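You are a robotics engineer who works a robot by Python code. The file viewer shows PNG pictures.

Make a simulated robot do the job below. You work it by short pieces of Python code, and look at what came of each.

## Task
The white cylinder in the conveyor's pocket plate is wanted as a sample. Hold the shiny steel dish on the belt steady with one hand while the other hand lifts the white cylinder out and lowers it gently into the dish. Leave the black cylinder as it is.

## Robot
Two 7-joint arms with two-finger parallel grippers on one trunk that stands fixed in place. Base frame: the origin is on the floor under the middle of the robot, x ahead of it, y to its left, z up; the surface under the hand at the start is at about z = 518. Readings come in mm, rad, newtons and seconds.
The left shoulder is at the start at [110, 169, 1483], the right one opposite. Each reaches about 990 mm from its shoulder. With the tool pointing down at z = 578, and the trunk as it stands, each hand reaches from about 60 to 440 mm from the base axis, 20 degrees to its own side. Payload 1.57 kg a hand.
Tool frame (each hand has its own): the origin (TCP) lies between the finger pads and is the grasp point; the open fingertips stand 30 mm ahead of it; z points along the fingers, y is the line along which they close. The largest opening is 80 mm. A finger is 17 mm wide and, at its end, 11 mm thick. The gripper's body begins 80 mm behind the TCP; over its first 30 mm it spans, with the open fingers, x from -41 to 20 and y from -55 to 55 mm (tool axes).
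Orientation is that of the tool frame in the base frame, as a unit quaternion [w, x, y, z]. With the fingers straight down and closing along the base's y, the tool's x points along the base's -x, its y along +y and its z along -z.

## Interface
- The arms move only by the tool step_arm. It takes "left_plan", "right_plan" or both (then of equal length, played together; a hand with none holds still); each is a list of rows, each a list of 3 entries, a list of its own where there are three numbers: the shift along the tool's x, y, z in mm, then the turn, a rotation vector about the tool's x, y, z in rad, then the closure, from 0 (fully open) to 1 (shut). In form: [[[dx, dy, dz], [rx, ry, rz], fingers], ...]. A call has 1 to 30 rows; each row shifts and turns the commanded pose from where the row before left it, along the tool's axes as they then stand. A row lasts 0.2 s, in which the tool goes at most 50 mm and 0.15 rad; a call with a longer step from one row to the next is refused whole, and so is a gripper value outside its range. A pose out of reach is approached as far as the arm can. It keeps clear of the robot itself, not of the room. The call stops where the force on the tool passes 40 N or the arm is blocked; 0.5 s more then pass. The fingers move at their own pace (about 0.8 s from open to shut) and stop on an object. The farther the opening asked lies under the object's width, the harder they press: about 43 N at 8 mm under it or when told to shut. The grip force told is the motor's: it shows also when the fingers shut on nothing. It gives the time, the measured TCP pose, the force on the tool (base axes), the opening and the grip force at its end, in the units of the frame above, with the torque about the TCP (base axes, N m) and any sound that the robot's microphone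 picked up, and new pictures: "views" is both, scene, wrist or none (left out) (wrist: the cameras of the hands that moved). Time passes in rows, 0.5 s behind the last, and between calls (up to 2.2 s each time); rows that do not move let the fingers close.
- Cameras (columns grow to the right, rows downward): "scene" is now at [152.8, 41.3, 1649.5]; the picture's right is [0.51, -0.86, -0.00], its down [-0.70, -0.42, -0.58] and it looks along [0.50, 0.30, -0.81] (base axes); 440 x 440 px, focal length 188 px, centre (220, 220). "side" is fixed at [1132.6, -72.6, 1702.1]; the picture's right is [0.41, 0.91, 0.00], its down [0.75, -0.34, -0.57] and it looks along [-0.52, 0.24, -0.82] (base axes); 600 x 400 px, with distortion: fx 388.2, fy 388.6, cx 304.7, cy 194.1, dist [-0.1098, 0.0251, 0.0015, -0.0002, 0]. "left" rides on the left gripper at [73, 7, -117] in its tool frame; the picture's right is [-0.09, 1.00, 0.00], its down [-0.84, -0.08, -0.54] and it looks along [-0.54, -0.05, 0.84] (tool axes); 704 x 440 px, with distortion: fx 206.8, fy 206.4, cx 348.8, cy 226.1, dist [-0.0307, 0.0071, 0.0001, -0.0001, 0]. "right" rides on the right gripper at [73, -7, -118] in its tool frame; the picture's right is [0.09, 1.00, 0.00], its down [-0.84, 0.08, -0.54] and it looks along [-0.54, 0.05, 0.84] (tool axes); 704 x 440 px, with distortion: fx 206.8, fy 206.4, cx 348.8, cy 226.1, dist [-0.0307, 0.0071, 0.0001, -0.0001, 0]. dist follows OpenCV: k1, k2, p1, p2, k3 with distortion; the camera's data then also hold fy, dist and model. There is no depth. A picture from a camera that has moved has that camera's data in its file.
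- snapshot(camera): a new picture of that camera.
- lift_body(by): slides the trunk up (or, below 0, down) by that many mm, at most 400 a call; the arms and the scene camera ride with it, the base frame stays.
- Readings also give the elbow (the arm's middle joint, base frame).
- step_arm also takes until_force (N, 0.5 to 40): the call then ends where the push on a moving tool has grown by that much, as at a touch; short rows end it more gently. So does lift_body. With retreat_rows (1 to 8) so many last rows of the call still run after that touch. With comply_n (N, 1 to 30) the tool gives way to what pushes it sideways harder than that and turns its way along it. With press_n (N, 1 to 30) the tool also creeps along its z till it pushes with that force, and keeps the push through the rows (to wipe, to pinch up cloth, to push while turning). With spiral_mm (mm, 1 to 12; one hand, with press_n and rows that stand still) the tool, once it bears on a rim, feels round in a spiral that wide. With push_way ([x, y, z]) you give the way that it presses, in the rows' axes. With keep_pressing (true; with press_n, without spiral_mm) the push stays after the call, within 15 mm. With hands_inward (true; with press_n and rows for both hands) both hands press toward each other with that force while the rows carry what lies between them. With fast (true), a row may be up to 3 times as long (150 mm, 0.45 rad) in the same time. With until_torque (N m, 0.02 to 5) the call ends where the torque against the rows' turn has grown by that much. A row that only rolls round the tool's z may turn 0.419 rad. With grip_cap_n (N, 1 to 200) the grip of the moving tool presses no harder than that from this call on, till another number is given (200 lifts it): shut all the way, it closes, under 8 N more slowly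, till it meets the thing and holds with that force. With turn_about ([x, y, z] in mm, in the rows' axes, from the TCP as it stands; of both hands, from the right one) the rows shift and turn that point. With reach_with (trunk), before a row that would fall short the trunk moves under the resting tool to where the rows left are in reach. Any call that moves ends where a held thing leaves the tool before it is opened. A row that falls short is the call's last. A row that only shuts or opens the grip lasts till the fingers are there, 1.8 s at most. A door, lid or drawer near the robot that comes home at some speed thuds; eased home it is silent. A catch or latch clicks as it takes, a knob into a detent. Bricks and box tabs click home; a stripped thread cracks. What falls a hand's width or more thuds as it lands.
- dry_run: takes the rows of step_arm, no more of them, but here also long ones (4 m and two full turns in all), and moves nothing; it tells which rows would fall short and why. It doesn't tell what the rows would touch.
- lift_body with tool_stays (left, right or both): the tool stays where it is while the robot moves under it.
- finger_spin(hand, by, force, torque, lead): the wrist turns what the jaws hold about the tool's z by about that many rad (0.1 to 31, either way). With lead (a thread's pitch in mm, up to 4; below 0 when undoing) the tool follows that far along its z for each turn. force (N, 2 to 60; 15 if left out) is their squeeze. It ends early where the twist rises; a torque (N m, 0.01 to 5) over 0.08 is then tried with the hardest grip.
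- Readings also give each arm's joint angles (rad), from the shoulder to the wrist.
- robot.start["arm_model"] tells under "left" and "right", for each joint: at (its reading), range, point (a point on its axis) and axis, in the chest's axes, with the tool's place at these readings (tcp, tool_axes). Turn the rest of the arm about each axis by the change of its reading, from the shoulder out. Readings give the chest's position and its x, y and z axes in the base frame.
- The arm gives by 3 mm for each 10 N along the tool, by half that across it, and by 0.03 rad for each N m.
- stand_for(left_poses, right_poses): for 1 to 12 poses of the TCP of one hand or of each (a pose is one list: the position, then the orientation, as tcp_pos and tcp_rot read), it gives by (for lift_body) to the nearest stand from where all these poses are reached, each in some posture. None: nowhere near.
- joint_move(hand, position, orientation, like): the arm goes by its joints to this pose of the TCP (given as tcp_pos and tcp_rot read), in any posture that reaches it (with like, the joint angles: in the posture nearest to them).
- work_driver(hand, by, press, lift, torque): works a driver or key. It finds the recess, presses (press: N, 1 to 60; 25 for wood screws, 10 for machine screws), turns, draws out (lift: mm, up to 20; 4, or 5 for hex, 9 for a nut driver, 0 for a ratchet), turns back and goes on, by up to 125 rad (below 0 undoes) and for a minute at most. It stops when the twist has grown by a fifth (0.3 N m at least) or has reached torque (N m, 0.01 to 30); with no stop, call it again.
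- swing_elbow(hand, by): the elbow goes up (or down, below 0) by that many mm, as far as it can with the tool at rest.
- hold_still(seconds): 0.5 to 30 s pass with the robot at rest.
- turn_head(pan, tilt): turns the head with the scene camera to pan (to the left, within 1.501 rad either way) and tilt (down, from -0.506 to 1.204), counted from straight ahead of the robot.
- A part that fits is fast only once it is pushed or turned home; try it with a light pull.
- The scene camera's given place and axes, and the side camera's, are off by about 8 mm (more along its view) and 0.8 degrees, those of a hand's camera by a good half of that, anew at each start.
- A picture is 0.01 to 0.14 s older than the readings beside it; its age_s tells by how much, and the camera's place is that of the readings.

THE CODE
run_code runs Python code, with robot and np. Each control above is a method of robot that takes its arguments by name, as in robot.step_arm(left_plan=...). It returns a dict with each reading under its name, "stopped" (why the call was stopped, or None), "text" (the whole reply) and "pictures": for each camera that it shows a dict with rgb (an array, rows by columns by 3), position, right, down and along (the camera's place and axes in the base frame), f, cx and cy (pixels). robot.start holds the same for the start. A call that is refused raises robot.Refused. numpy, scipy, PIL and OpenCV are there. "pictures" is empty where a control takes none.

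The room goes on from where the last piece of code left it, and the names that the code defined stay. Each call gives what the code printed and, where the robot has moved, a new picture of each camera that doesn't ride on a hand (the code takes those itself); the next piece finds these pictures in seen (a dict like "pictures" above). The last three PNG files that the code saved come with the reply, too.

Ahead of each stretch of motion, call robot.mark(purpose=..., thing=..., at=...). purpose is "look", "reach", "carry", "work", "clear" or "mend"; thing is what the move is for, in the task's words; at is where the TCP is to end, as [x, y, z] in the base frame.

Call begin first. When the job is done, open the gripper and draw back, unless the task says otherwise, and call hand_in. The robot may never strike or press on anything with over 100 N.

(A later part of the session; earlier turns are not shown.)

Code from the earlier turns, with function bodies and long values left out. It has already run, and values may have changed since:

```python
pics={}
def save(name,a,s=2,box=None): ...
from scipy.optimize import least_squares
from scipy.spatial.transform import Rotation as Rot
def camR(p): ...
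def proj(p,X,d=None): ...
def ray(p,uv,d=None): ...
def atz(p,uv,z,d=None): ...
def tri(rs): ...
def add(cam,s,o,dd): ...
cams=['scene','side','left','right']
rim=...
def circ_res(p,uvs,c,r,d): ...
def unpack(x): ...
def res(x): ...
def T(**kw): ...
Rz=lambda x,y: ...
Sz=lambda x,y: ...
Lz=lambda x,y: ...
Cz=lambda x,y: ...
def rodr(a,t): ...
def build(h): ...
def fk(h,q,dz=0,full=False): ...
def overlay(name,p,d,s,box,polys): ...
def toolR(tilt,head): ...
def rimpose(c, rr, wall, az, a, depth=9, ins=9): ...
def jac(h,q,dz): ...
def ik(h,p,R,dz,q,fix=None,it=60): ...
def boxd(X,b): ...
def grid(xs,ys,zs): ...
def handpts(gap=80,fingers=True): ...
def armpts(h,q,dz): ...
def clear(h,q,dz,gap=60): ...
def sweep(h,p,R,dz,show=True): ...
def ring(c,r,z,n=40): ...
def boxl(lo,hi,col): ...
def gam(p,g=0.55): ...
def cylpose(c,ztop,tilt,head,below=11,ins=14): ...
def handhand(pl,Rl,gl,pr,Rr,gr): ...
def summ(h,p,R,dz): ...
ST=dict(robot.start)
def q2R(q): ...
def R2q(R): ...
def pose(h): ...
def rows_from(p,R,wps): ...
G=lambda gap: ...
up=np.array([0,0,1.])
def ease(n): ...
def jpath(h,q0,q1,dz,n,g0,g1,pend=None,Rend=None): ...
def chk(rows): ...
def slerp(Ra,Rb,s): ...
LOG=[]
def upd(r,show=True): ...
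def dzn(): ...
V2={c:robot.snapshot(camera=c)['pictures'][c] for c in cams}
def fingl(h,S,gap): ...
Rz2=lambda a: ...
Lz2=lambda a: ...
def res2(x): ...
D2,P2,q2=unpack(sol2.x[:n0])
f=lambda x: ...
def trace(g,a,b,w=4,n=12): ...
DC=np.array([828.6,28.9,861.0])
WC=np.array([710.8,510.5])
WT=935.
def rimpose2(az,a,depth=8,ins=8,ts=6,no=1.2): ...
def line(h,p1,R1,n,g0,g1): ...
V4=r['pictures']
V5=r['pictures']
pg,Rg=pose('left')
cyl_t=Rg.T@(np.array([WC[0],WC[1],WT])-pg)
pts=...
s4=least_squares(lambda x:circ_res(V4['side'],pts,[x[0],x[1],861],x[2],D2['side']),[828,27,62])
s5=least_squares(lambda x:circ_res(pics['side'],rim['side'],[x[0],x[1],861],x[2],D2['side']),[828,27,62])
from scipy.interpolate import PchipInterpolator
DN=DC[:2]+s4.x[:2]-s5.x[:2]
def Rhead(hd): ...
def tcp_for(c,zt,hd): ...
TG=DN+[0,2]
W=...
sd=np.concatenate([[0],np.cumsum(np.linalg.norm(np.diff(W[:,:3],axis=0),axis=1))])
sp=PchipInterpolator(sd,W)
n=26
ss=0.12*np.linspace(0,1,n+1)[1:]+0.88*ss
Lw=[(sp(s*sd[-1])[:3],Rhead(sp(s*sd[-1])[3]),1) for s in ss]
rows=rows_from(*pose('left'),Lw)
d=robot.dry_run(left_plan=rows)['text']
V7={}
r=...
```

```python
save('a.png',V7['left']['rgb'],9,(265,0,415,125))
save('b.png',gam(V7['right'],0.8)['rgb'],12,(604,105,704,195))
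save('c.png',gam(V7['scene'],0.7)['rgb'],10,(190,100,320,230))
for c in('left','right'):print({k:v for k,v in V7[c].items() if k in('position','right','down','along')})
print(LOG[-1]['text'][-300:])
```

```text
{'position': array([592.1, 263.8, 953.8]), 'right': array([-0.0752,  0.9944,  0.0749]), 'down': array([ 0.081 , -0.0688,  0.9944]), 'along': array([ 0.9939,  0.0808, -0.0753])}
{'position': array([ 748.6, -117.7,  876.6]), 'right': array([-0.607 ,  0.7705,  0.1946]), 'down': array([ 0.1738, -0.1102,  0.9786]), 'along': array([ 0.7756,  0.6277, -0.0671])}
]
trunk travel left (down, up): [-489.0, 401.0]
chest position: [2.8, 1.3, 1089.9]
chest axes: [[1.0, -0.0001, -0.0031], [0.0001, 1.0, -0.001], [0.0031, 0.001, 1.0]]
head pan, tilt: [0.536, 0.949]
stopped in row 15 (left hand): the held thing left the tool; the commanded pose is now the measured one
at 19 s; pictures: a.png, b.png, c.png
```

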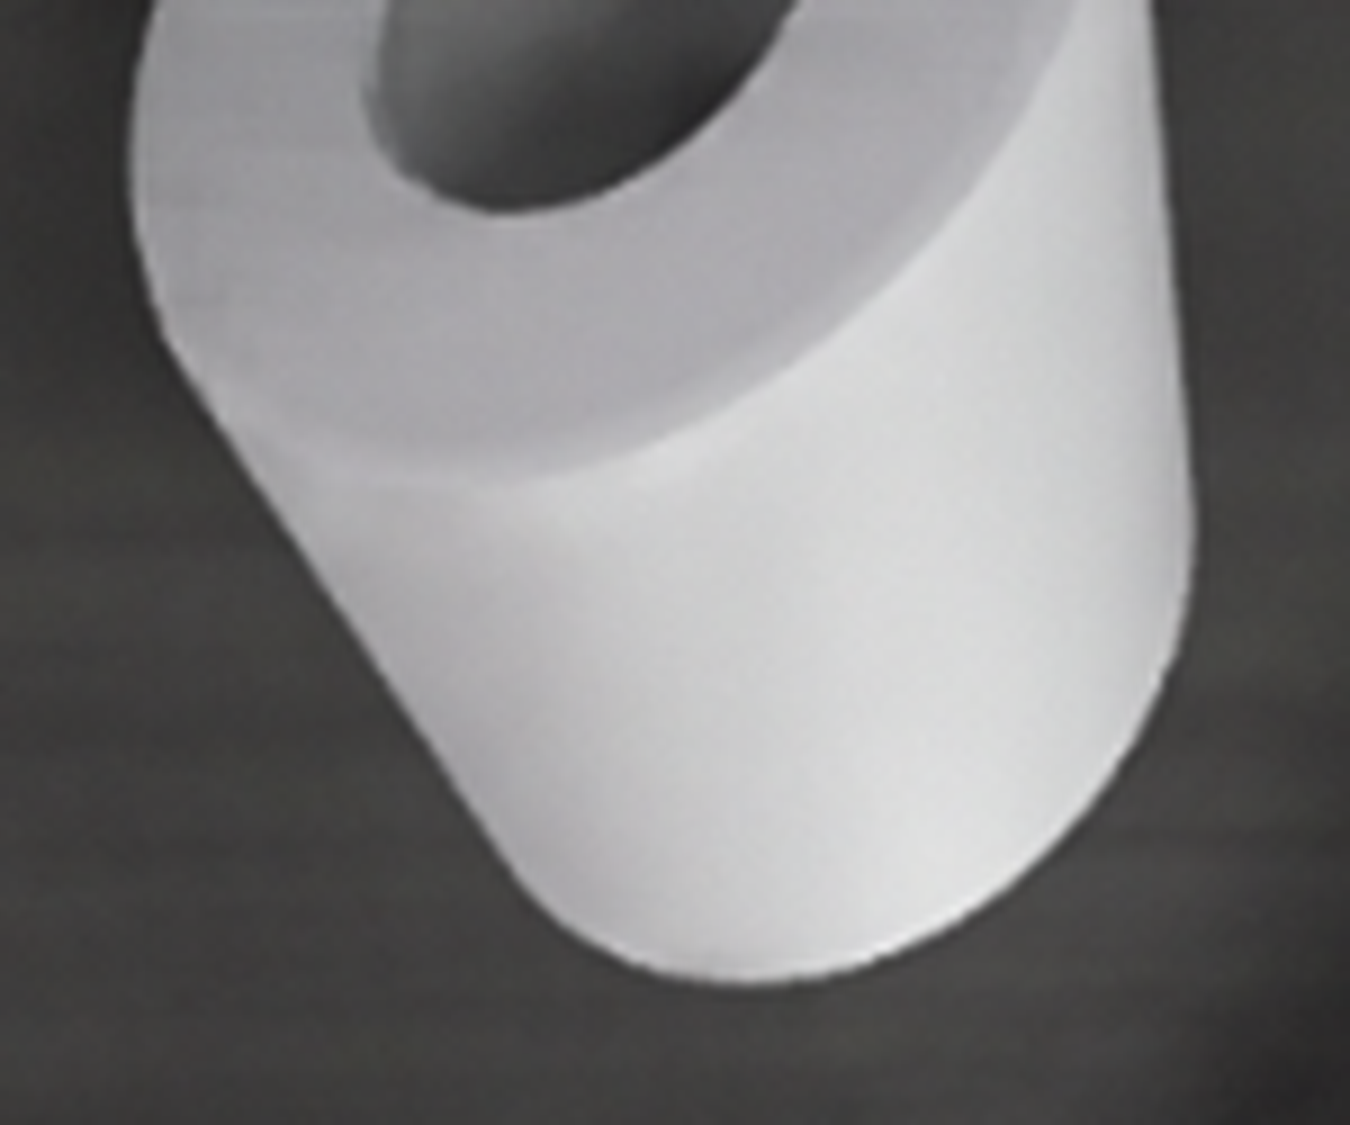

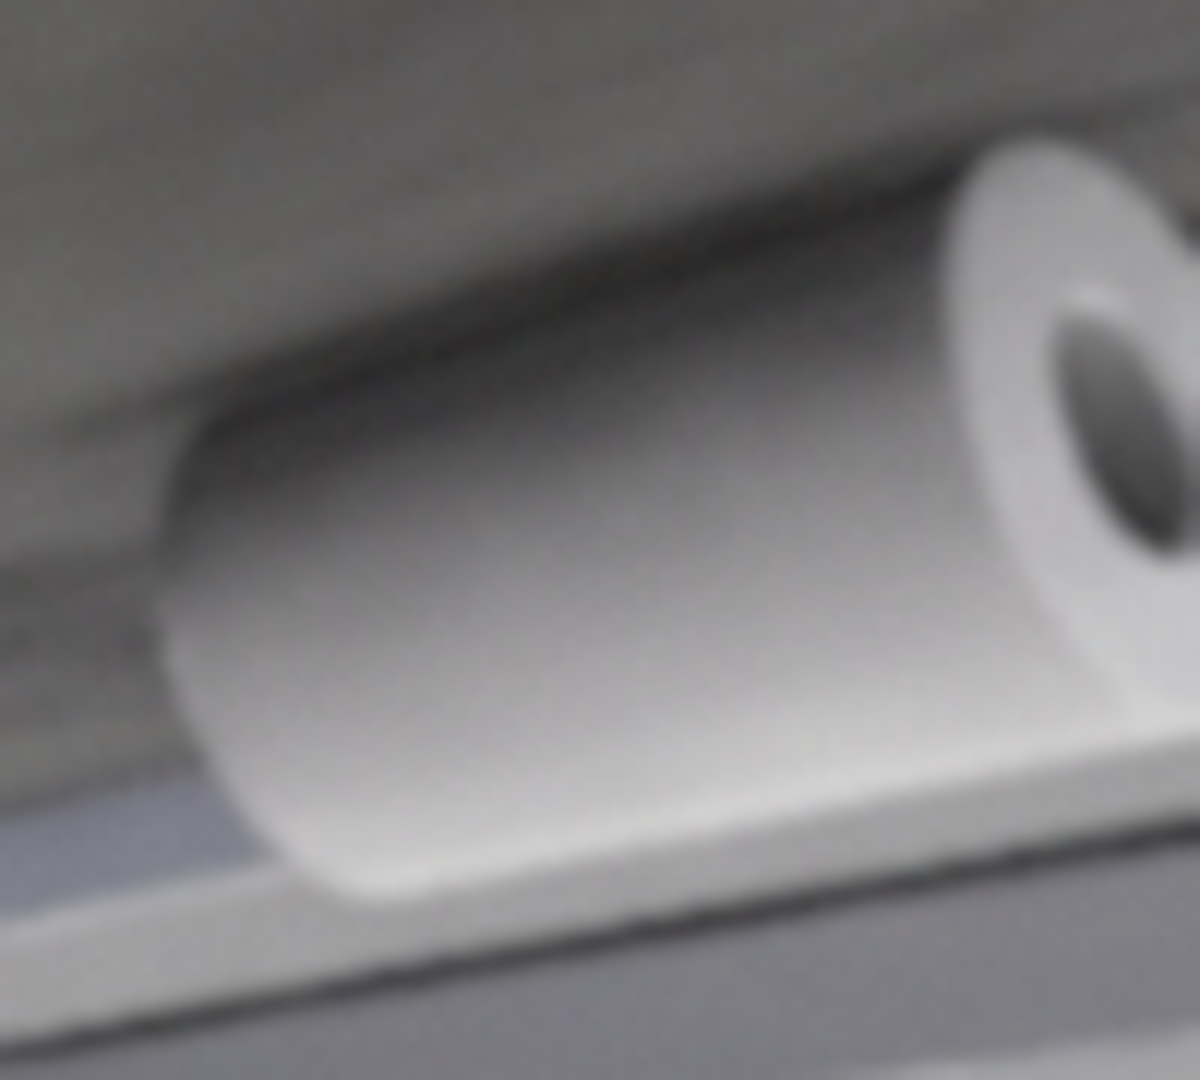

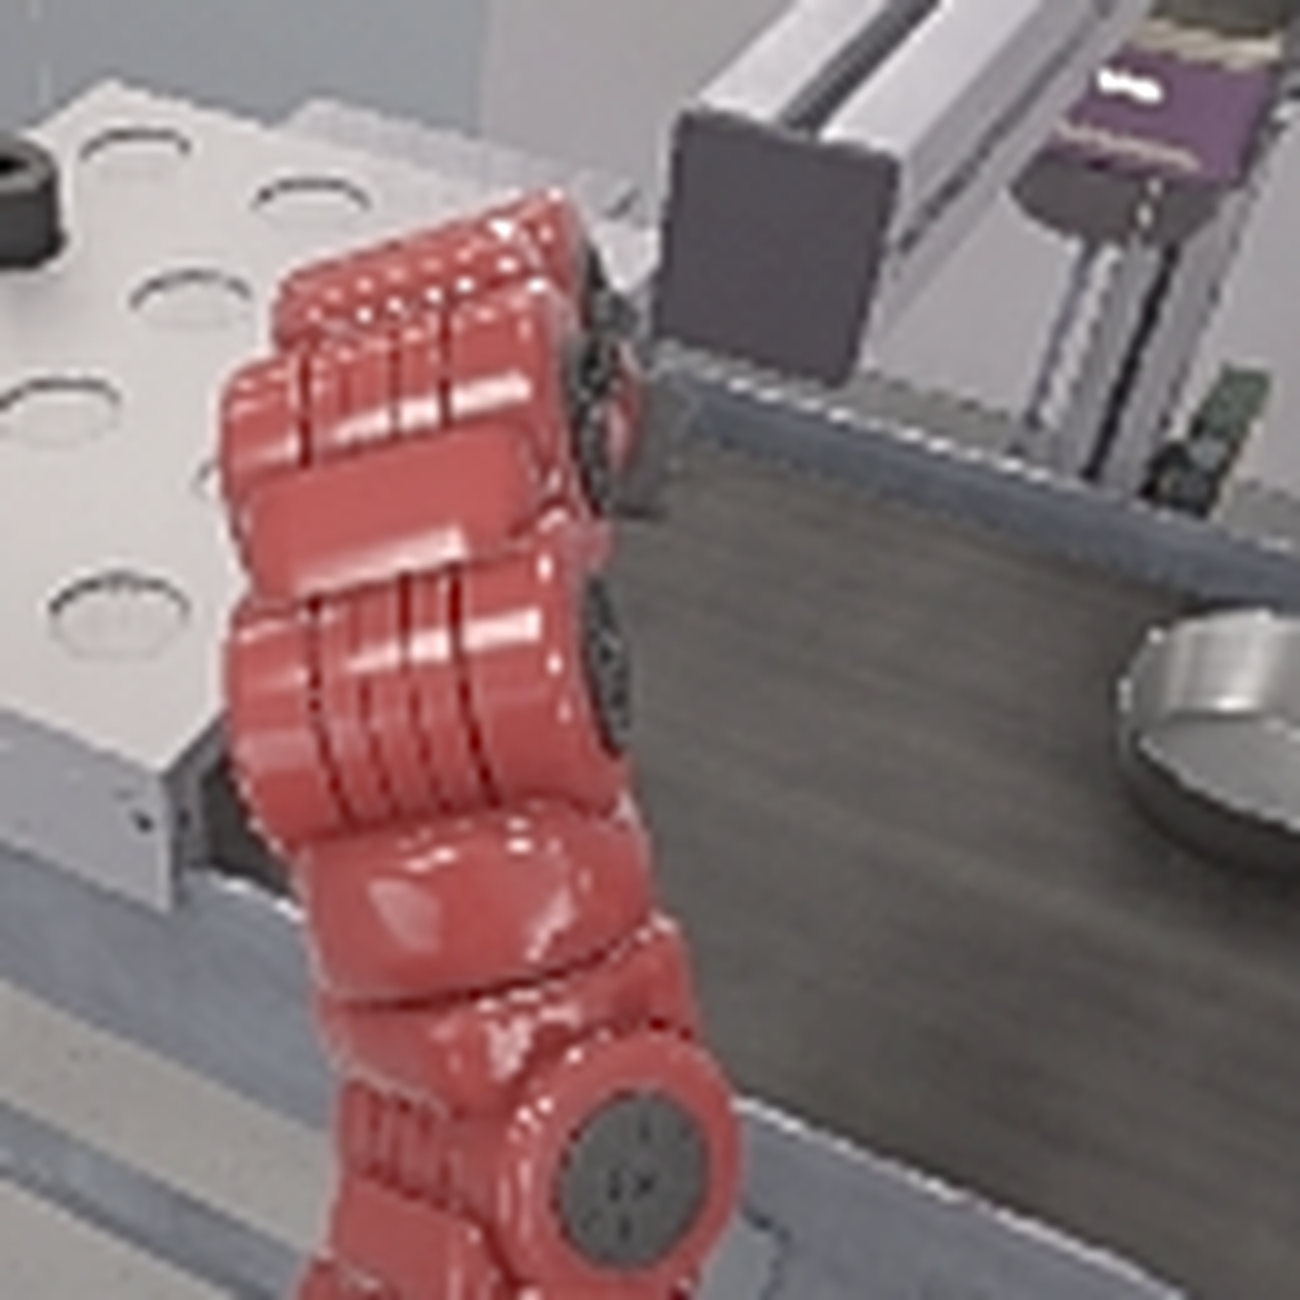

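```python
La=lambda a:np.array(a,float)/9+(265,0)
Rb_=lambda a:np.array(a,float)/12+(604,105)
nearL=La([(155,5),(130,150),(160,320),(340,475),(520,487),(700,432),(880,310),(1000,160),(1085,10)])
farL=La([(530,900),(620,962),(750,985),(900,950),(1040,862),(1140,730),(1190,600),(1195,520)])
sideL=La([(240,460),(340,612),(450,778),(1152,20),(1170,230),(1186,420)])
nearR=Rb_([(1030,137),(965,185),(943,290),(965,450),(1030,595),(1120,715),(1130,185),(1190,260)])
farR=Rb_([(195,430),(160,550),(175,680),(230,795),(305,872),(370,900)])
def c3(c,a,r,n=721):
    u=np.cross(a,up);u/=np.linalg.norm(u);v=np.cross(a,u);t=np.linspace(0,2*np.pi,n)[:,None];return c+r*(np.cos(t)*u+np.sin(t)*v)
def cres(p,uvs,X,d):
    Pp=proj(p,X,d);out=[]
    for uv in uvs:
        i=np.argmin(((Pp[:-1]-uv)**2).sum(1));tv=Pp[i+1]-Pp[i];tv/=np.linalg.norm(tv);e=uv-Pp[i];out.append(tv[0]*e[1]-tv[1]*e[0])
    return np.array(out)
def fc(x):
    c=x[:3];a=np.array([np.cos(x[3]),np.sin(x[3]),0]);L=x[4];r=x[5]
    A=c3(c-a*L/2,a,r);B=c3(c+a*L/2,a,r)
    o=[cres(V7['left'],nearL,A,D2['left']),cres(V7['left'],farL,B,D2['left']),0.7*cres(V7['right'],nearR,A,D2['right']),0.7*cres(V7['right'],farR,B,D2['right'])]
    for uv in sideL:
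        C,v=ray(V7['left'],uv,D2['left']);nn=np.cross(v,a);nn/=np.linalg.norm(nn);o.append([(abs(nn@(c-C))-r)*1.5])
    return np.concatenate(o)
s6=least_squares(fc,[720,265,847,0.35,45,25]);print(s6.x.round(2),np.degrees(s6.x[3]),s6.fun.round(1))
```

```text
[7.0318e+02 2.7862e+02 8.3869e+02 3.6000e-01 4.3210e+01 2.6990e+01] 20.792678642867887 [ 0.8  0.5 -0.1 -0.2 -0.2 -0.4 -0.4  0.7  0.5 -0.1  0.4  0.7  0.9  0.5
  0.6 -0.3 -0.6 -3.9  0.8  5.4  7.9  5.  -2.9 -7.1 -8.3 -1.7  4.   5.8
  2.6 -3.1 -7.2  0.5  0.3  0.  -0.   0.2  0.4]
at 19 s; pictures: none, as the robot has not moved
```

```python
def fL(x):
    f=fc(np.r_[x,25.]);return np.r_[f[:17],f[31:]]
s7=least_squares(fL,[705,278,845,0.35,40]);print(s7.x.round(1),np.degrees(s7.x[3]),s7.fun.round(1))
def fR(x):
    f=fc(np.r_[x,25.]);return f[17:31]
s8=least_squares(fR,[705,278,845,0.35,40]);print(s8.x.round(1),np.degrees(s8.x[3]),s8.fun.round(1))
def cyl_l(x,col):
    a=np.array([np.cos(x[3]),np.sin(x[3]),0]);return [(c3(x[:3]+s*a*x[4]/2,a,25,60),col) for s in(-1,1)]
ex=[(ring(P2['B'],25,P2['B'][2]),'lime'),(np.array([P2['c00'],P2['c30']])[0]+np.linspace(0.3,1,20)[:,None]*(P2['c30']-P2['c00']),'lime'),(ring(DN,61.7,861,80),'yellow')]
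overlay('b.png',gam(V7['right'],0.8),D2['right'],6,(440,100,704,260),cyl_l(s7.x,'cyan')+cyl_l(s8.x,'red')+ex)
overlay('a.png',V7['left'],D2['left'],2,(0,0,704,260),cyl_l(s7.x,'cyan')+cyl_l(s8.x,'red')+ex)
```

```text
[6.953e+02 2.776e+02 8.469e+02 4.000e-01 3.920e+01] 21.304797854290545 [ 0.3  0.2  0.1  0.5  0.3 -0.2 -0.4  0.5  0.1 -0.5 -0.2  0.   0.2 -0.1
  0.2 -0.2 -0.2  0.4  0.3  0.2  0.1  0.1  0.1]
[ 7.299e+02 -2.500e+00  8.814e+02  1.000e-01  1.230e+01] 5.472782859377382 [-1.9  0.1  1.7  1.9  0.  -3.2  0.7  1.3 -1.1 -0.1 -1.   0.5  1.8 -1.3]
at 19 s; pictures: b.png, a.png
```

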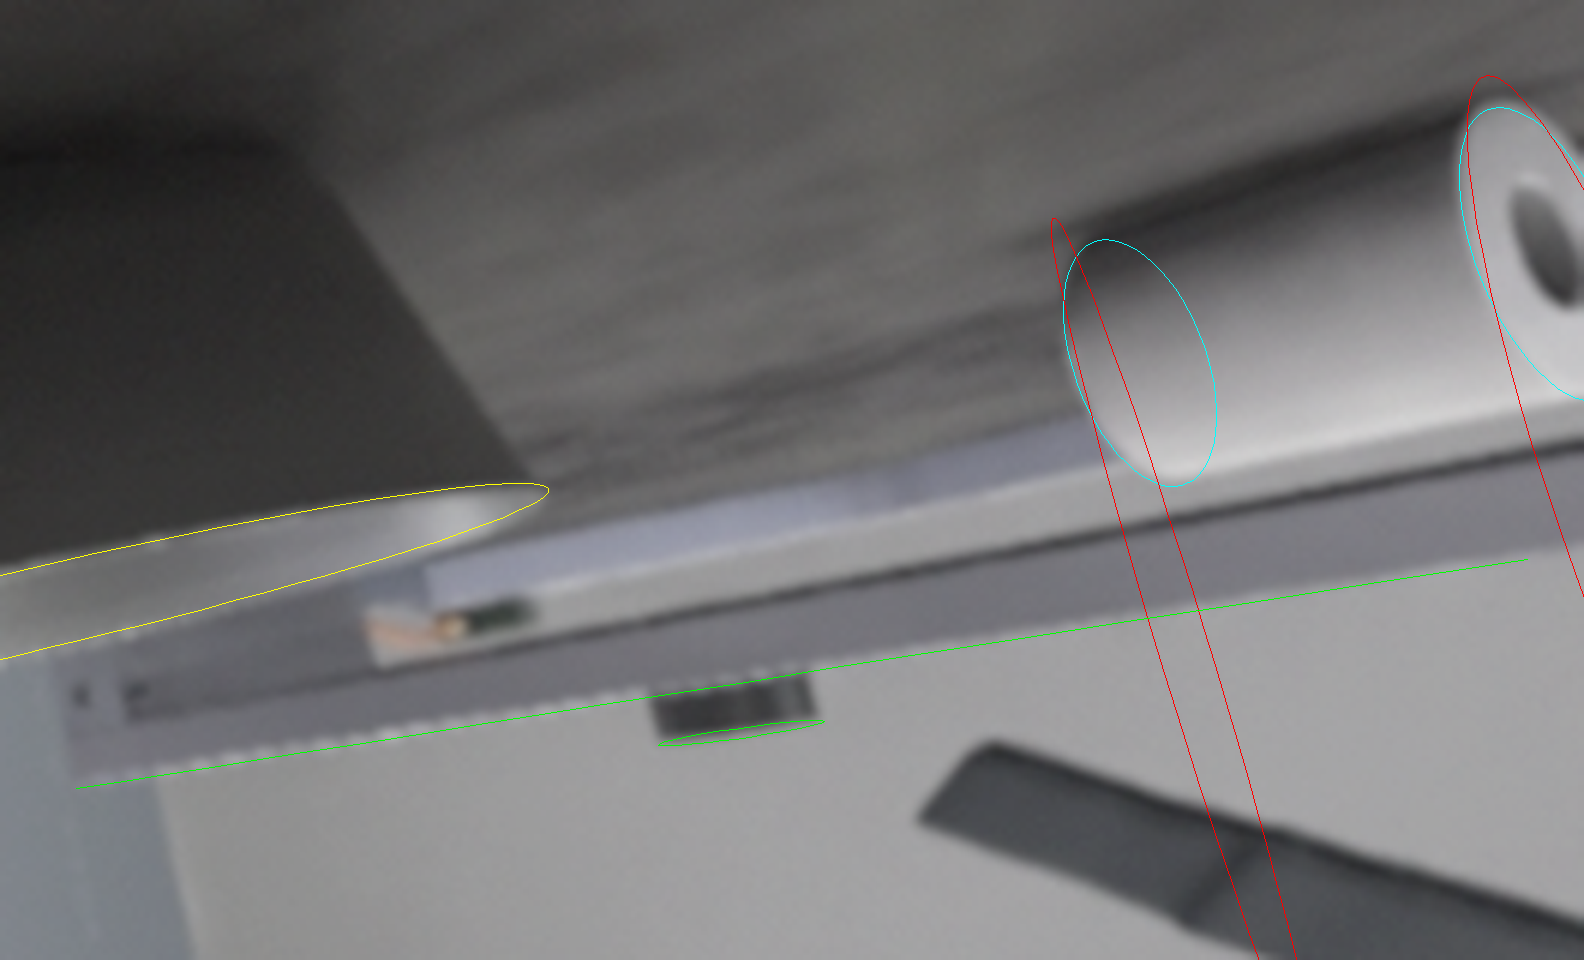

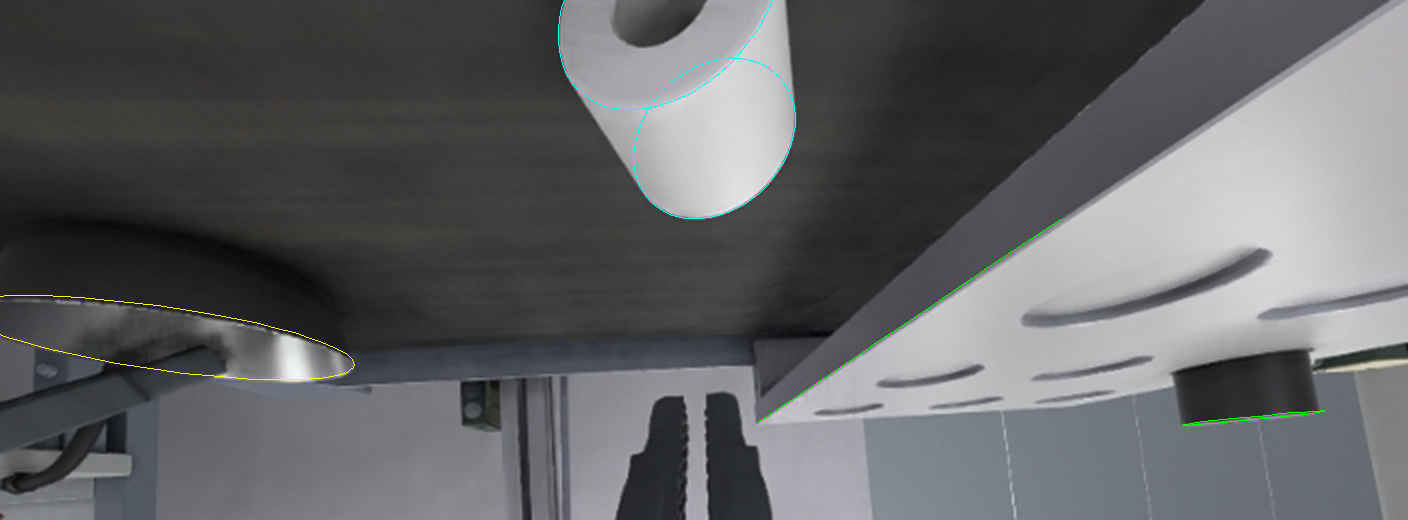

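```python
CC=s7.x[:3].copy();HD=np.degrees(s7.x[3]);AXv=np.array([np.cos(s7.x[3]),np.sin(s7.x[3]),0])
def Rz_(a): return rodr([0,0,1.],a)
def pick(th,ins=19.5,offs=6.5):
    R=toolR(th,HD);return CC-offs*AXv-(30-ins)*R[:,2],R
def sweep2(h,p,R,dz,j7s=(0,)):
    out=[]
    for q3 in np.linspace(-0.6,0.6,13):
        done=False
        for j7 in j7s:
          for seed in([0.4,0.3,q3,0.4,1.2*q3,-0.6,j7],[1.0,0.3,q3,0.1,0,-0.3,j7]):
            q,e=ik(h,p,R,dz,seed,fix=2)
            if e<1: out.append(q);done=True;break
          if done:break
    return out
def summ2(h,p,R,dz,j7s=(0,)):
    qs=sweep2(h,p,R,dz,j7s)
    if not qs:return None
    cs=[clear(h,q,dz) for q in qs]
    return [float(round(q[2],1)) for q in qs],qs[0].round(2),{k:min(c[k] for c in cs) for k in cs[0] if min(c[k] for c in cs)<60}
for th in(36,38,40,43,45):
    p,R=pick(th);print(th,p.round(0),summ2('left',p,R,dzn()))
    print('   ',robot.dry_run(left_plan=rows_from(*pose('left'),[(p,R,G(70))]))['text'])
for th in(50,52):
  for hd in(-9,):
    R=toolR(th,hd)@Rz_(np.pi);p=np.array([*DN,861+12+26.5])-10.5*R[:,2]
    for j7 in(-2.8,2.8):print(th,hd,j7,p.round(0),summ2('left',p,R,dzn(),(j7,)))
```

```text
36 [683. 273. 855.] ([-0.6, -0.5, -0.4, -0.3, 0.5, 0.6], array([ 0.49,  0.26, -0.6 ,  0.43, -1.16, -0.6 , -0.23]), {'beam': 57, 'plate': 45, 'rail': 33})
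    every row is in reach
38 [683. 273. 855.] ([-0.6, -0.5, -0.4, -0.3, 0.5, 0.6], array([ 0.46,  0.25, -0.6 ,  0.44, -1.17, -0.58, -0.25]), {'plate': 45, 'belt': 58, 'rail': 28})
    every row is in reach
40 [683. 273. 855.] ([-0.6, -0.5, -0.4, -0.3, -0.2, 0.4, 0.5, 0.6], array([ 0.43,  0.24, -0.6 ,  0.46, -1.18, -0.56, -0.27]), {'plate': 44, 'belt': 53, 'rail': 23})
    every row is in reach
43 [683. 273. 855.] ([-0.6, -0.5, -0.4, -0.3, -0.2, 0.4, 0.5, 0.6], array([ 0.39,  0.23, -0.6 ,  0.47, -1.18, -0.54, -0.31]), {'plate': 45, 'belt': 46, 'rail': 16})
    every row is in reach
45 [682. 273. 854.] ([-0.6, -0.5, -0.4, -0.3, -0.2, -0.1, 0.3, 0.4, 0.5, 0.6], array([ 0.36,  0.22, -0.6 ,  0.48, -1.18, -0.52, -0.33]), {'plate': 45, 'belt': 41, 'rail': 11})
    every row is in reach
50 -9 -2.8 [819.  27. 906.] ([-0.6], array([ 0.62,  0.43, -0.6 ,  0.16, -0.51, -0.41, -2.89]), {'beam': 50, 'scan': 20, 'lens': 19})
50 -9 2.8 [819.  27. 906.] ([0.6], array([-1.05,  0.44,  0.6 ,  0.15,  0.41, -0.4 ,  2.99]), {'beam': 59, 'scan': 26, 'lens': 23})
52 -9 -2.8 [819.  27. 906.] ([-0.6], array([ 0.59,  0.4 , -0.6 ,  0.18, -0.58, -0.41, -2.96]), {'beam': 59, 'scan': 27, 'lens': 24})
52 -9 2.8 [819.  27. 906.] None
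at 19 s; pictures: scene, side
```

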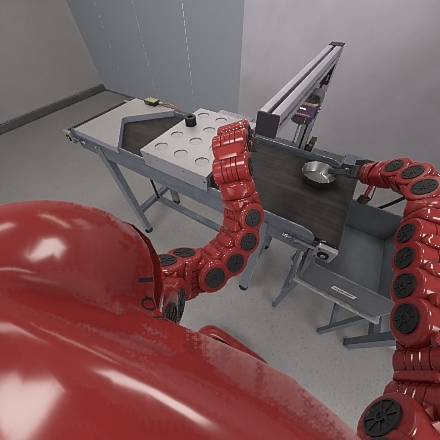

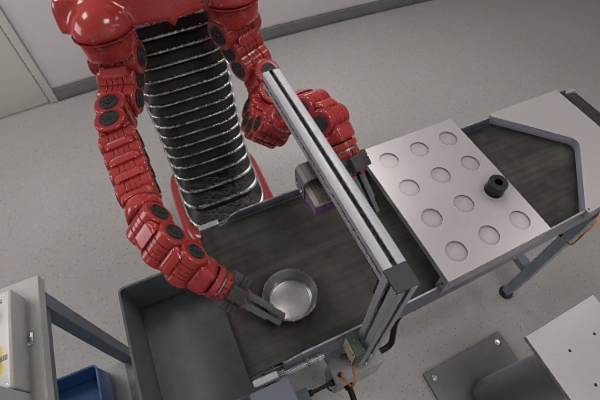

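```python
TH1=38
pk,Rk=pick(TH1)
cen_t=Rk.T@(CC-pk);ax_t=Rk.T@AXv;print(cen_t.round(1),ax_t.round(2))
def placepose(c,zbot,hd,sg=-1):
    R=toolR(90-TH1,hd)@Rz_(np.pi);return np.array([c[0],c[1],zbot+20])-R@cen_t,R
for sg in(-1,1):
  for hd in(-16,-13,-10,-6,-2):
    pa,Ra=placepose(DN+[-2,3],872,hd);pd,Rd=placepose(DN+[-2,3],823,hd)
    wp=[(pk,Rk,G(70)),(pk+30*up,Rk,G(50))]
    for s,xy in zip((0.25,0.5,0.75,1.0),[(690,235),(700,190),(712,140),(735,85)]):
        wp.append((np.array([*xy,892]),toolR(TH1+(90-2*TH1)*s,HD+(hd-HD)*s)@Rz_(sg*np.pi*s),G(50)))
    wp+=[(pa,Ra,G(50)),(pd,Rd,G(50)),(pd,Rd,G(58))]
    print(sg,hd,(Rd@ax_t).round(2),handhand(pd,Rd,58,*pose('right'),6),robot.dry_run(left_plan=rows_from(*pose('left'),wp))['text'][:330])
# rail
print('rail',atz(V2['scene'],(260,213),850,D2['scene']))
```

```text
[-5.1 -0.  14.5] [-0.79  0.    0.62]
-1 -16 [ 0. -0. -1.] (np.float64(17.3), np.float64(32.5)) every row is in reach
-1 -13 [ 0. -0. -1.] (np.float64(16.0), np.float64(28.5)) left hand would fall short: row 7, 8, 9 (row 7: joint 7 at its end (1 is at the shoulder); short by 11.0 mm and 0.0 rad; another posture of the arm reaches the last pose; with reach_with the robot looks for a place from which the rows are in reach)
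-1 -10 [ 0. -0. -1.] (np.float64(14.8), np.float64(24.5)) left hand would fall short: row 7, 8, 9 (row 7: joint 7 at its end (1 is at the shoulder); short by 24.0 mm and 0.0 rad; another posture of the arm reaches the last pose; with reach_with the robot looks for a place from which the rows are in reach)
-1 -6 [ 0. -0. -1.] (np.float64(13.2), np.float64(19.5)) left hand would fall short: row 7, 8, 9 (row 7: joint 7 at its end (1 is at the shoulder); short by 42.0 mm and 0.0 rad; another posture of the arm reaches the last pose; with reach_with the robot looks for a place from which the rows are in reach)
-1 -2 [-0. -0. -1.] (np.float64(11.3), np.float64(15.1)) left hand would fall short: row 7, 8, 9 (row 7: joint 7 at its end (1 is at the shoulder); short by 61.0 mm and 0.0 rad; another posture of the arm reaches the last pose; with reach_with the robot looks for a place from which the rows are in reach)
1 -16 [ 0. -0. -1.] (np.float64(17.3), np.float64(32.5)) left hand would fall short: row 7, 8, 9 (row 7: joint 7 at its end (1 is at the shoulder); short by 56.0 mm and 0.0 rad; another posture of the arm reaches the last pose; with reach_with the robot looks for a place from which the rows are in reach)
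1 -13 [ 0. -0. -1.] (np.float64(16.0), np.float64(28.5)) left hand would fall short: row 7, 8, 9 (row 7: joint 7 at its end (1 is at the shoulder); short by 37.0 mm and 0.0 rad; another posture of the arm reaches the last pose; with reach_with the robot looks for a place from which the rows are in reach)
1 -10 [ 0. -0. -1.] (np.float64(14.8), np.float64(24.5)) left hand would fall short: row 7, 8, 9 (row 7: joint 7 at its end (1 is at the shoulder); short by 20.0 mm and 0.0 rad; another posture of the arm reaches the last pose; with reach_with the robot looks for a place from which the rows are in reach)
1 -6 [ 0. -0. -1.] (np.float64(13.2), np.float64(19.5)) every row is in reach
1 -2 [-0. -0. -1.] (np.float64(11.3), np.float64(15.1)) every row is in reach
rail [547.00011472 138.26993212 850.        ]
at 19 s; pictures: scene, side
```

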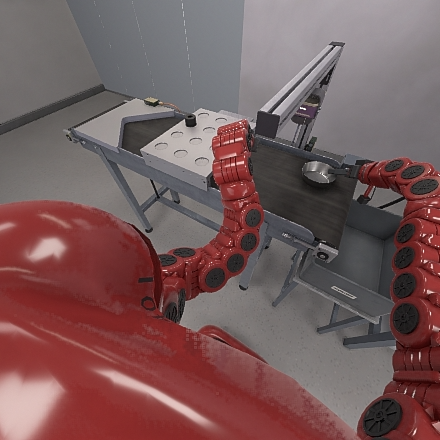

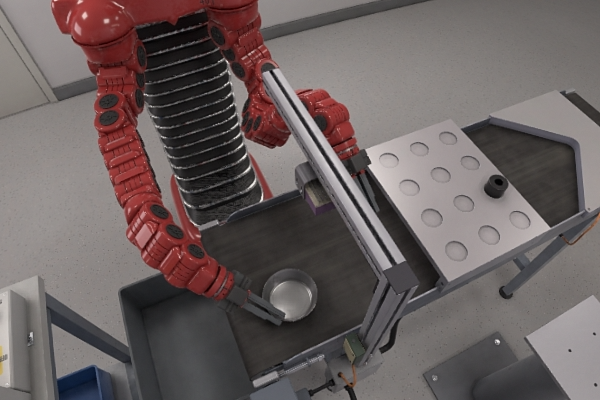

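```python
p0,R0=pose('left')
Wp=np.array([[*p0,0],[700,274,922,0.55],[*(pk+[-3,-1,42]),0.95],[*pk,1]])
sd=np.concatenate([[0],np.cumsum(np.linalg.norm(np.diff(Wp[:,:3],axis=0),axis=1))]);spk=PchipInterpolator(sd,Wp)
Lw=[(spk(s*sd[-1])[:3],slerp(R0,Rk,spk(s*sd[-1])[3]),G(68)) for s in ease(13)]
rows=rows_from(p0,R0,Lw);print(chk(rows),[w[0].round(0).tolist() for w in Lw])
d=robot.dry_run(left_plan=rows)['text'];print(d)
if d.startswith('every row'):
    robot.mark(purpose='mend',thing='white cylinder, fallen on the belt',at=[float(v) for v in pk])
    r=upd(robot.step_arm(left_plan=rows,grip_cap_n=200,views='wrist'))
    V8=r['pictures'];S8=dict(ST)
    print((pose('left')[0]-pk).round(1),Rot.from_matrix(pose('left')[1]@Rk.T).as_rotvec().round(3),clear('left',np.array(ST['left_joint angles']),dzn()))
    overlay('a.png',V8['left'],D2['left'],6,(250,130,460,320),cyl_l(s7.x,'cyan')+fingl('left',S8,ST['left_finger_gap']))
    V8['right']=robot.snapshot(camera='right')['pictures']['right']
    overlay('b.png',gam(V8['right'],0.8),D2['right'],9,(580,95,704,215),cyl_l(s7.x,'cyan'))
```

```text
(np.float64(12.3), np.float64(0.062)) [[725.0, 275.0, 939.0], [720.0, 275.0, 936.0], [713.0, 275.0, 932.0], [706.0, 274.0, 927.0], [698.0, 274.0, 920.0], [689.0, 273.0, 912.0], [682.0, 272.0, 903.0], [680.0, 272.0, 893.0], [680.0, 272.0, 883.0], [681.0, 272.0, 874.0], [682.0, 272.0, 866.0], [682.0, 273.0, 860.0], [683.0, 273.0, 855.0]]
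every row is in reach
t: 21.7
left_tcp_pos: [682.9, 272.3, 855.6]
left_tcp_rot: [0.323, -0.175, 0.928, 0.059]
left_wrist_force: [-0.1, -0.2, 0.4]
left_wrist_torque: [0.02, -0.03, -0.02]
left_finger_gap: 67.8
left_finger_force: 0.1
left_joint angles: [0.351, 0.262, -0.506, 0.473, -1.077, -0.614, -0.265]
left_elbow: [415.7, 118.0, 936.9]
right_tcp_pos: [854.1, -30.0, 866.4]
right_tcp_rot: [0.383, -0.209, 0.866, 0.246]
right_wrist_force: [-0.4, -0.9, 2.0]
right_wrist_torque: [-0.06, 0.03, 0.02]
right_finger_gap: 6.2
right_finger_force: 13.9
right_joint angles: [0.387, 0.503, -0.237, 0.056, 0.642, -0.349, -0.525]
right_elbow: [521.1, -210.7, 1003.0]
left joints allow a turn about the tool's z of: [2.793, -3.142]
trunk travel left (down, up): [-489.0, 401.0]
chest position: [3.1, -0.8, 1083.8]
chest axes: [[1.0, 0.0, -0.0032], [0.0, 1.0, 0.0001], [0.0032, -0.0001, 1.0]]
head pan, tilt: [0.536, 0.949]
[-0.3 -0.6  0.5] [-0.001 -0.007 -0.   ] {'beam': 61, 'scan': 111, 'post': 288, 'plate': 46, 'belt': 61, 'rail': 31, 'black': 303, 'lens': 99}
at 22 s; pictures: scene, side, a.png, b.png
```

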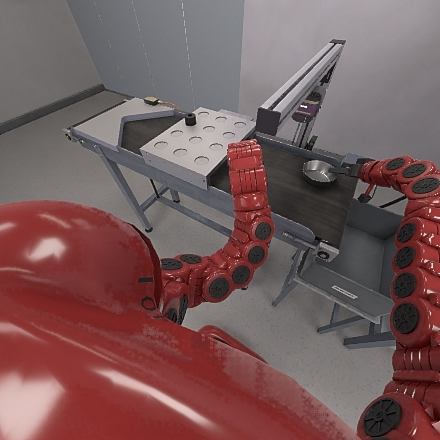

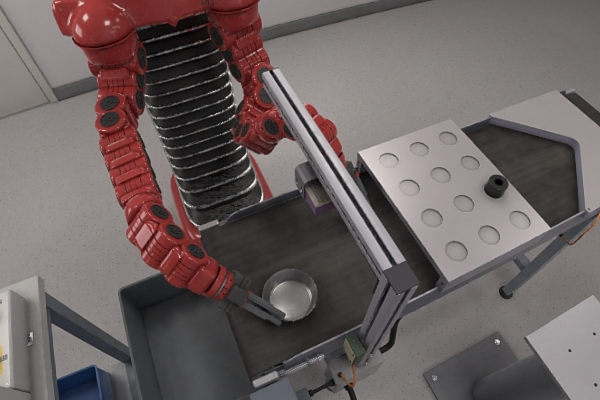

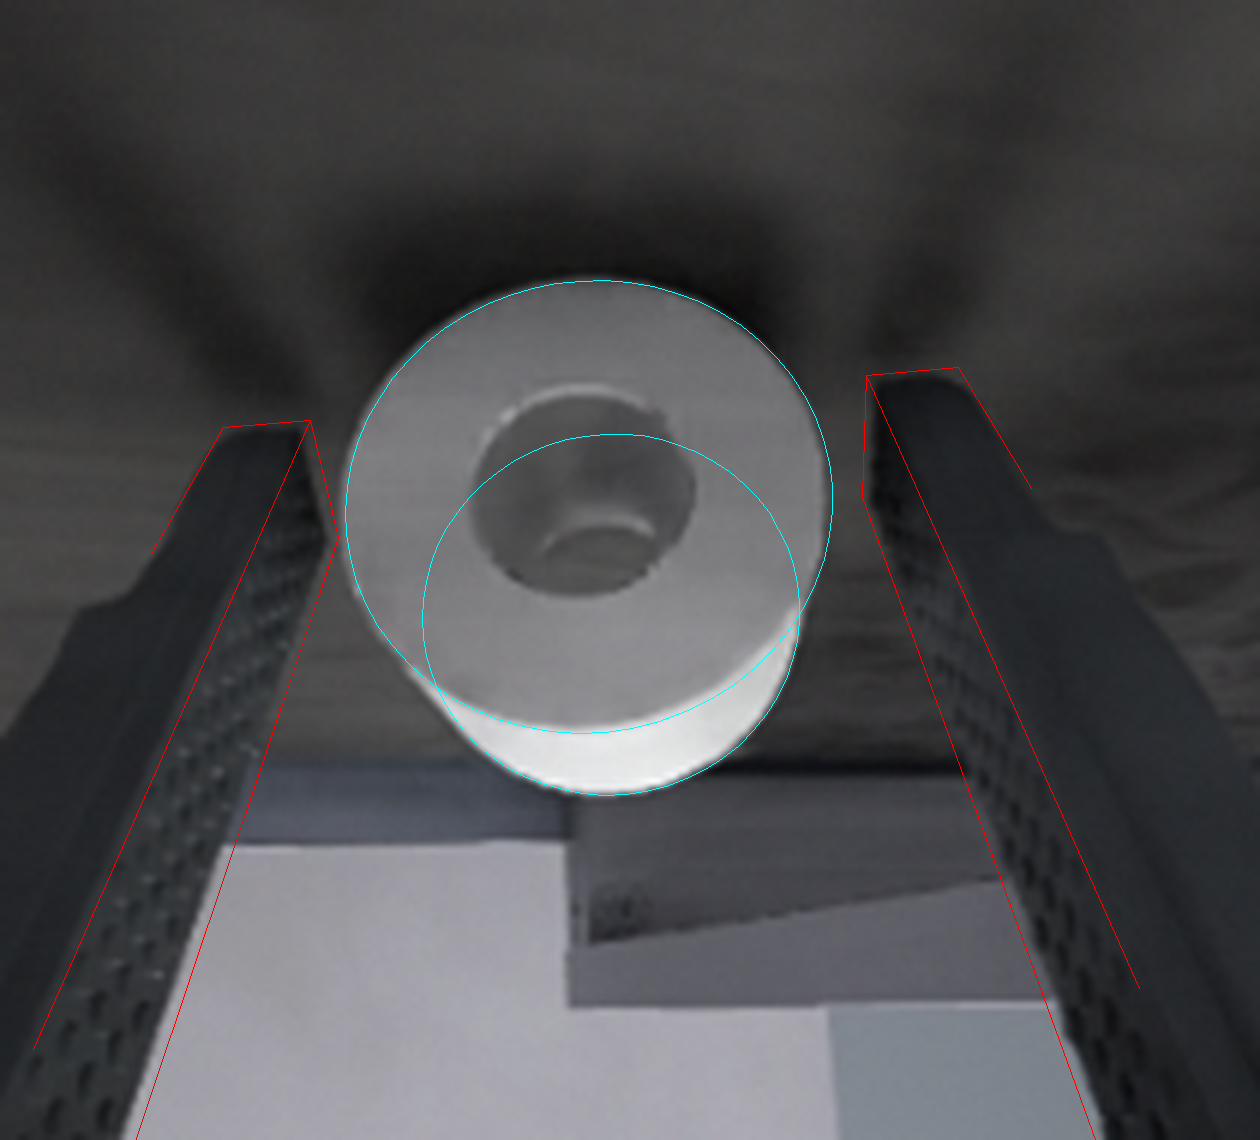

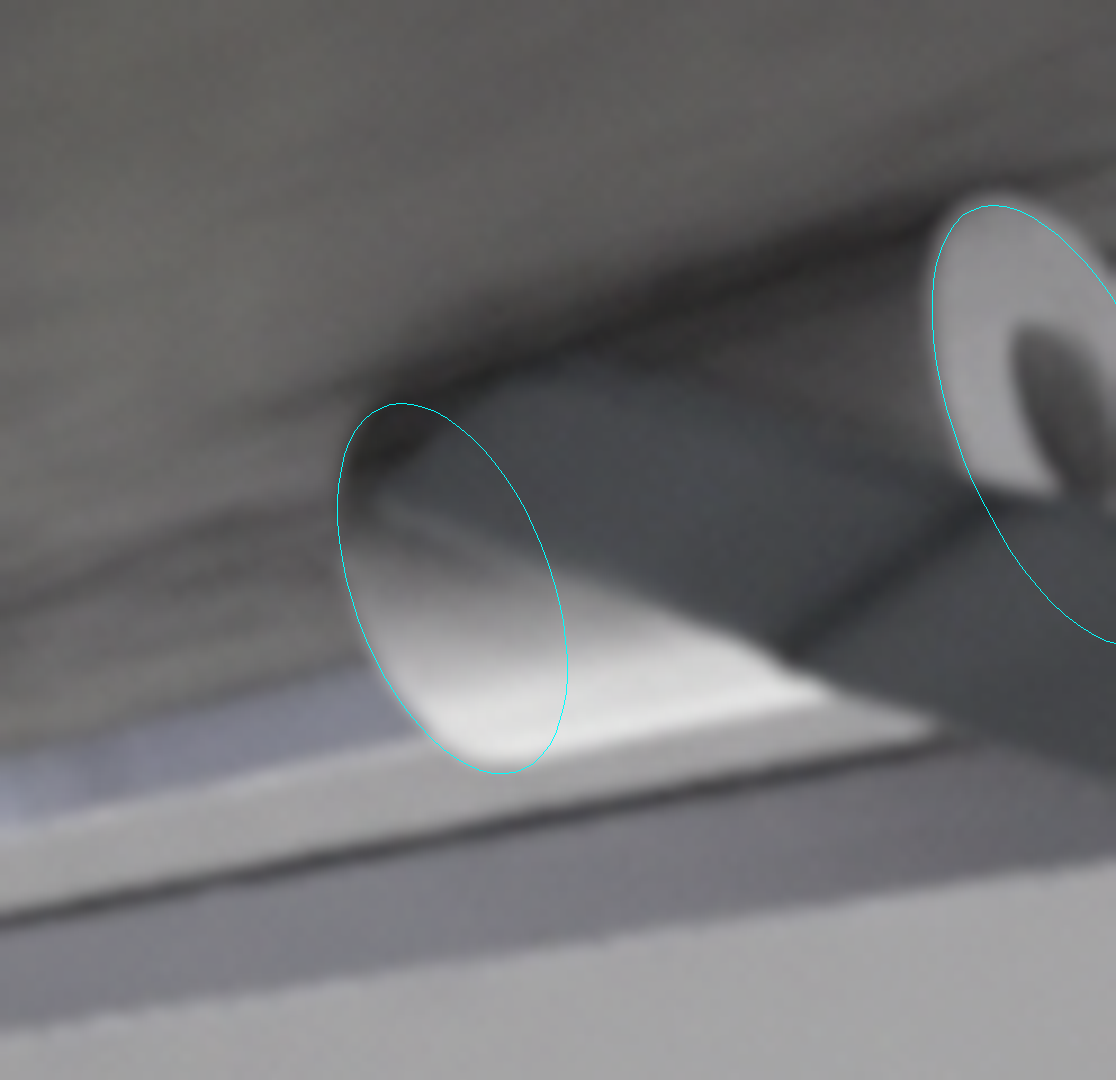

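```python
robot.mark(purpose='mend',thing='white cylinder, fallen on the belt',at=[float(v) for v in pose('left')[0]+22*up])
r=upd(robot.step_arm(left_plan=[[[0,0,0],[0,0,0],1]],views='wrist'),False)
print({k:ST[k] for k in('left_tcp_pos','left_finger_gap','left_finger_force','left_mean force','stopped')})
V9=r['pictures']['left'];pg,Rg=pose('left')
Lw=[(pg+22*s*up,Rg,1) for s in ease(4)]+[(pg+22*up,Rg,1)]*3
r=upd(robot.step_arm(left_plan=rows_from(pg,Rg,Lw),views='wrist'))
V10=r['pictures']['left']
box=(280,150,420,290)
a=np.hstack([V9['rgb'][box[1]:box[3],box[0]:box[2]],V10['rgb'][box[1]:box[3],box[0]:box[2]]])
save('a.png',a,6)
save('b.png',gam(robot.snapshot(camera='right')['pictures']['right'],0.8)['rgb'],8,(580,95,704,235))
```

```text
{'left_tcp_pos': [683.5, 274.1, 855.3], 'left_finger_gap': 48.9, 'left_finger_force': 42.8, 'left_mean force': [0.55, -0.28, 0.34], 'stopped': None}
t: 24.9
left_tcp_pos: [683.3, 272.8, 877.3]
left_tcp_rot: [0.322, -0.175, 0.929, 0.06]
left_wrist_force: [0.5, 0.0, -1.4]
left_mean force: [0.3, 0.04, -0.78]
left_wrist_torque: [-0.05, -0.01, 0.0]
left_finger_gap: 48.9
left_finger_force: 43.3
left_joint angles: [0.351, 0.283, -0.497, 0.471, -1.079, -0.635, -0.262]
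left_elbow: [424.7, 117.3, 954.1]
right_tcp_pos: [854.1, -29.9, 866.4]
right_tcp_rot: [0.382, -0.21, 0.866, 0.247]
right_wrist_force: [-0.1, -0.1, 1.3]
right_mean force: [0.19, -0.21, 2.26]
right_wrist_torque: [-0.03, -0.02, 0.04]
right_finger_gap: 6.2
right_finger_force: 14.1
right_joint angles: [0.387, 0.503, -0.237, 0.058, 0.642, -0.349, -0.525]
right_elbow: [521.1, -210.7, 1003.0]
left joints allow a turn about the tool's z of: [2.793, -3.142]
trunk travel left (down, up): [-484.0, 406.0]
chest position: [3.2, -0.7, 1083.8]
chest axes: [[1.0, 0.0, -0.0033], [0.0, 1.0, 0.0], [0.0033, 0.0, 1.0]]
head pan, tilt: [0.536, 0.949]
at 25 s; pictures: scene, side, a.png, b.png
```

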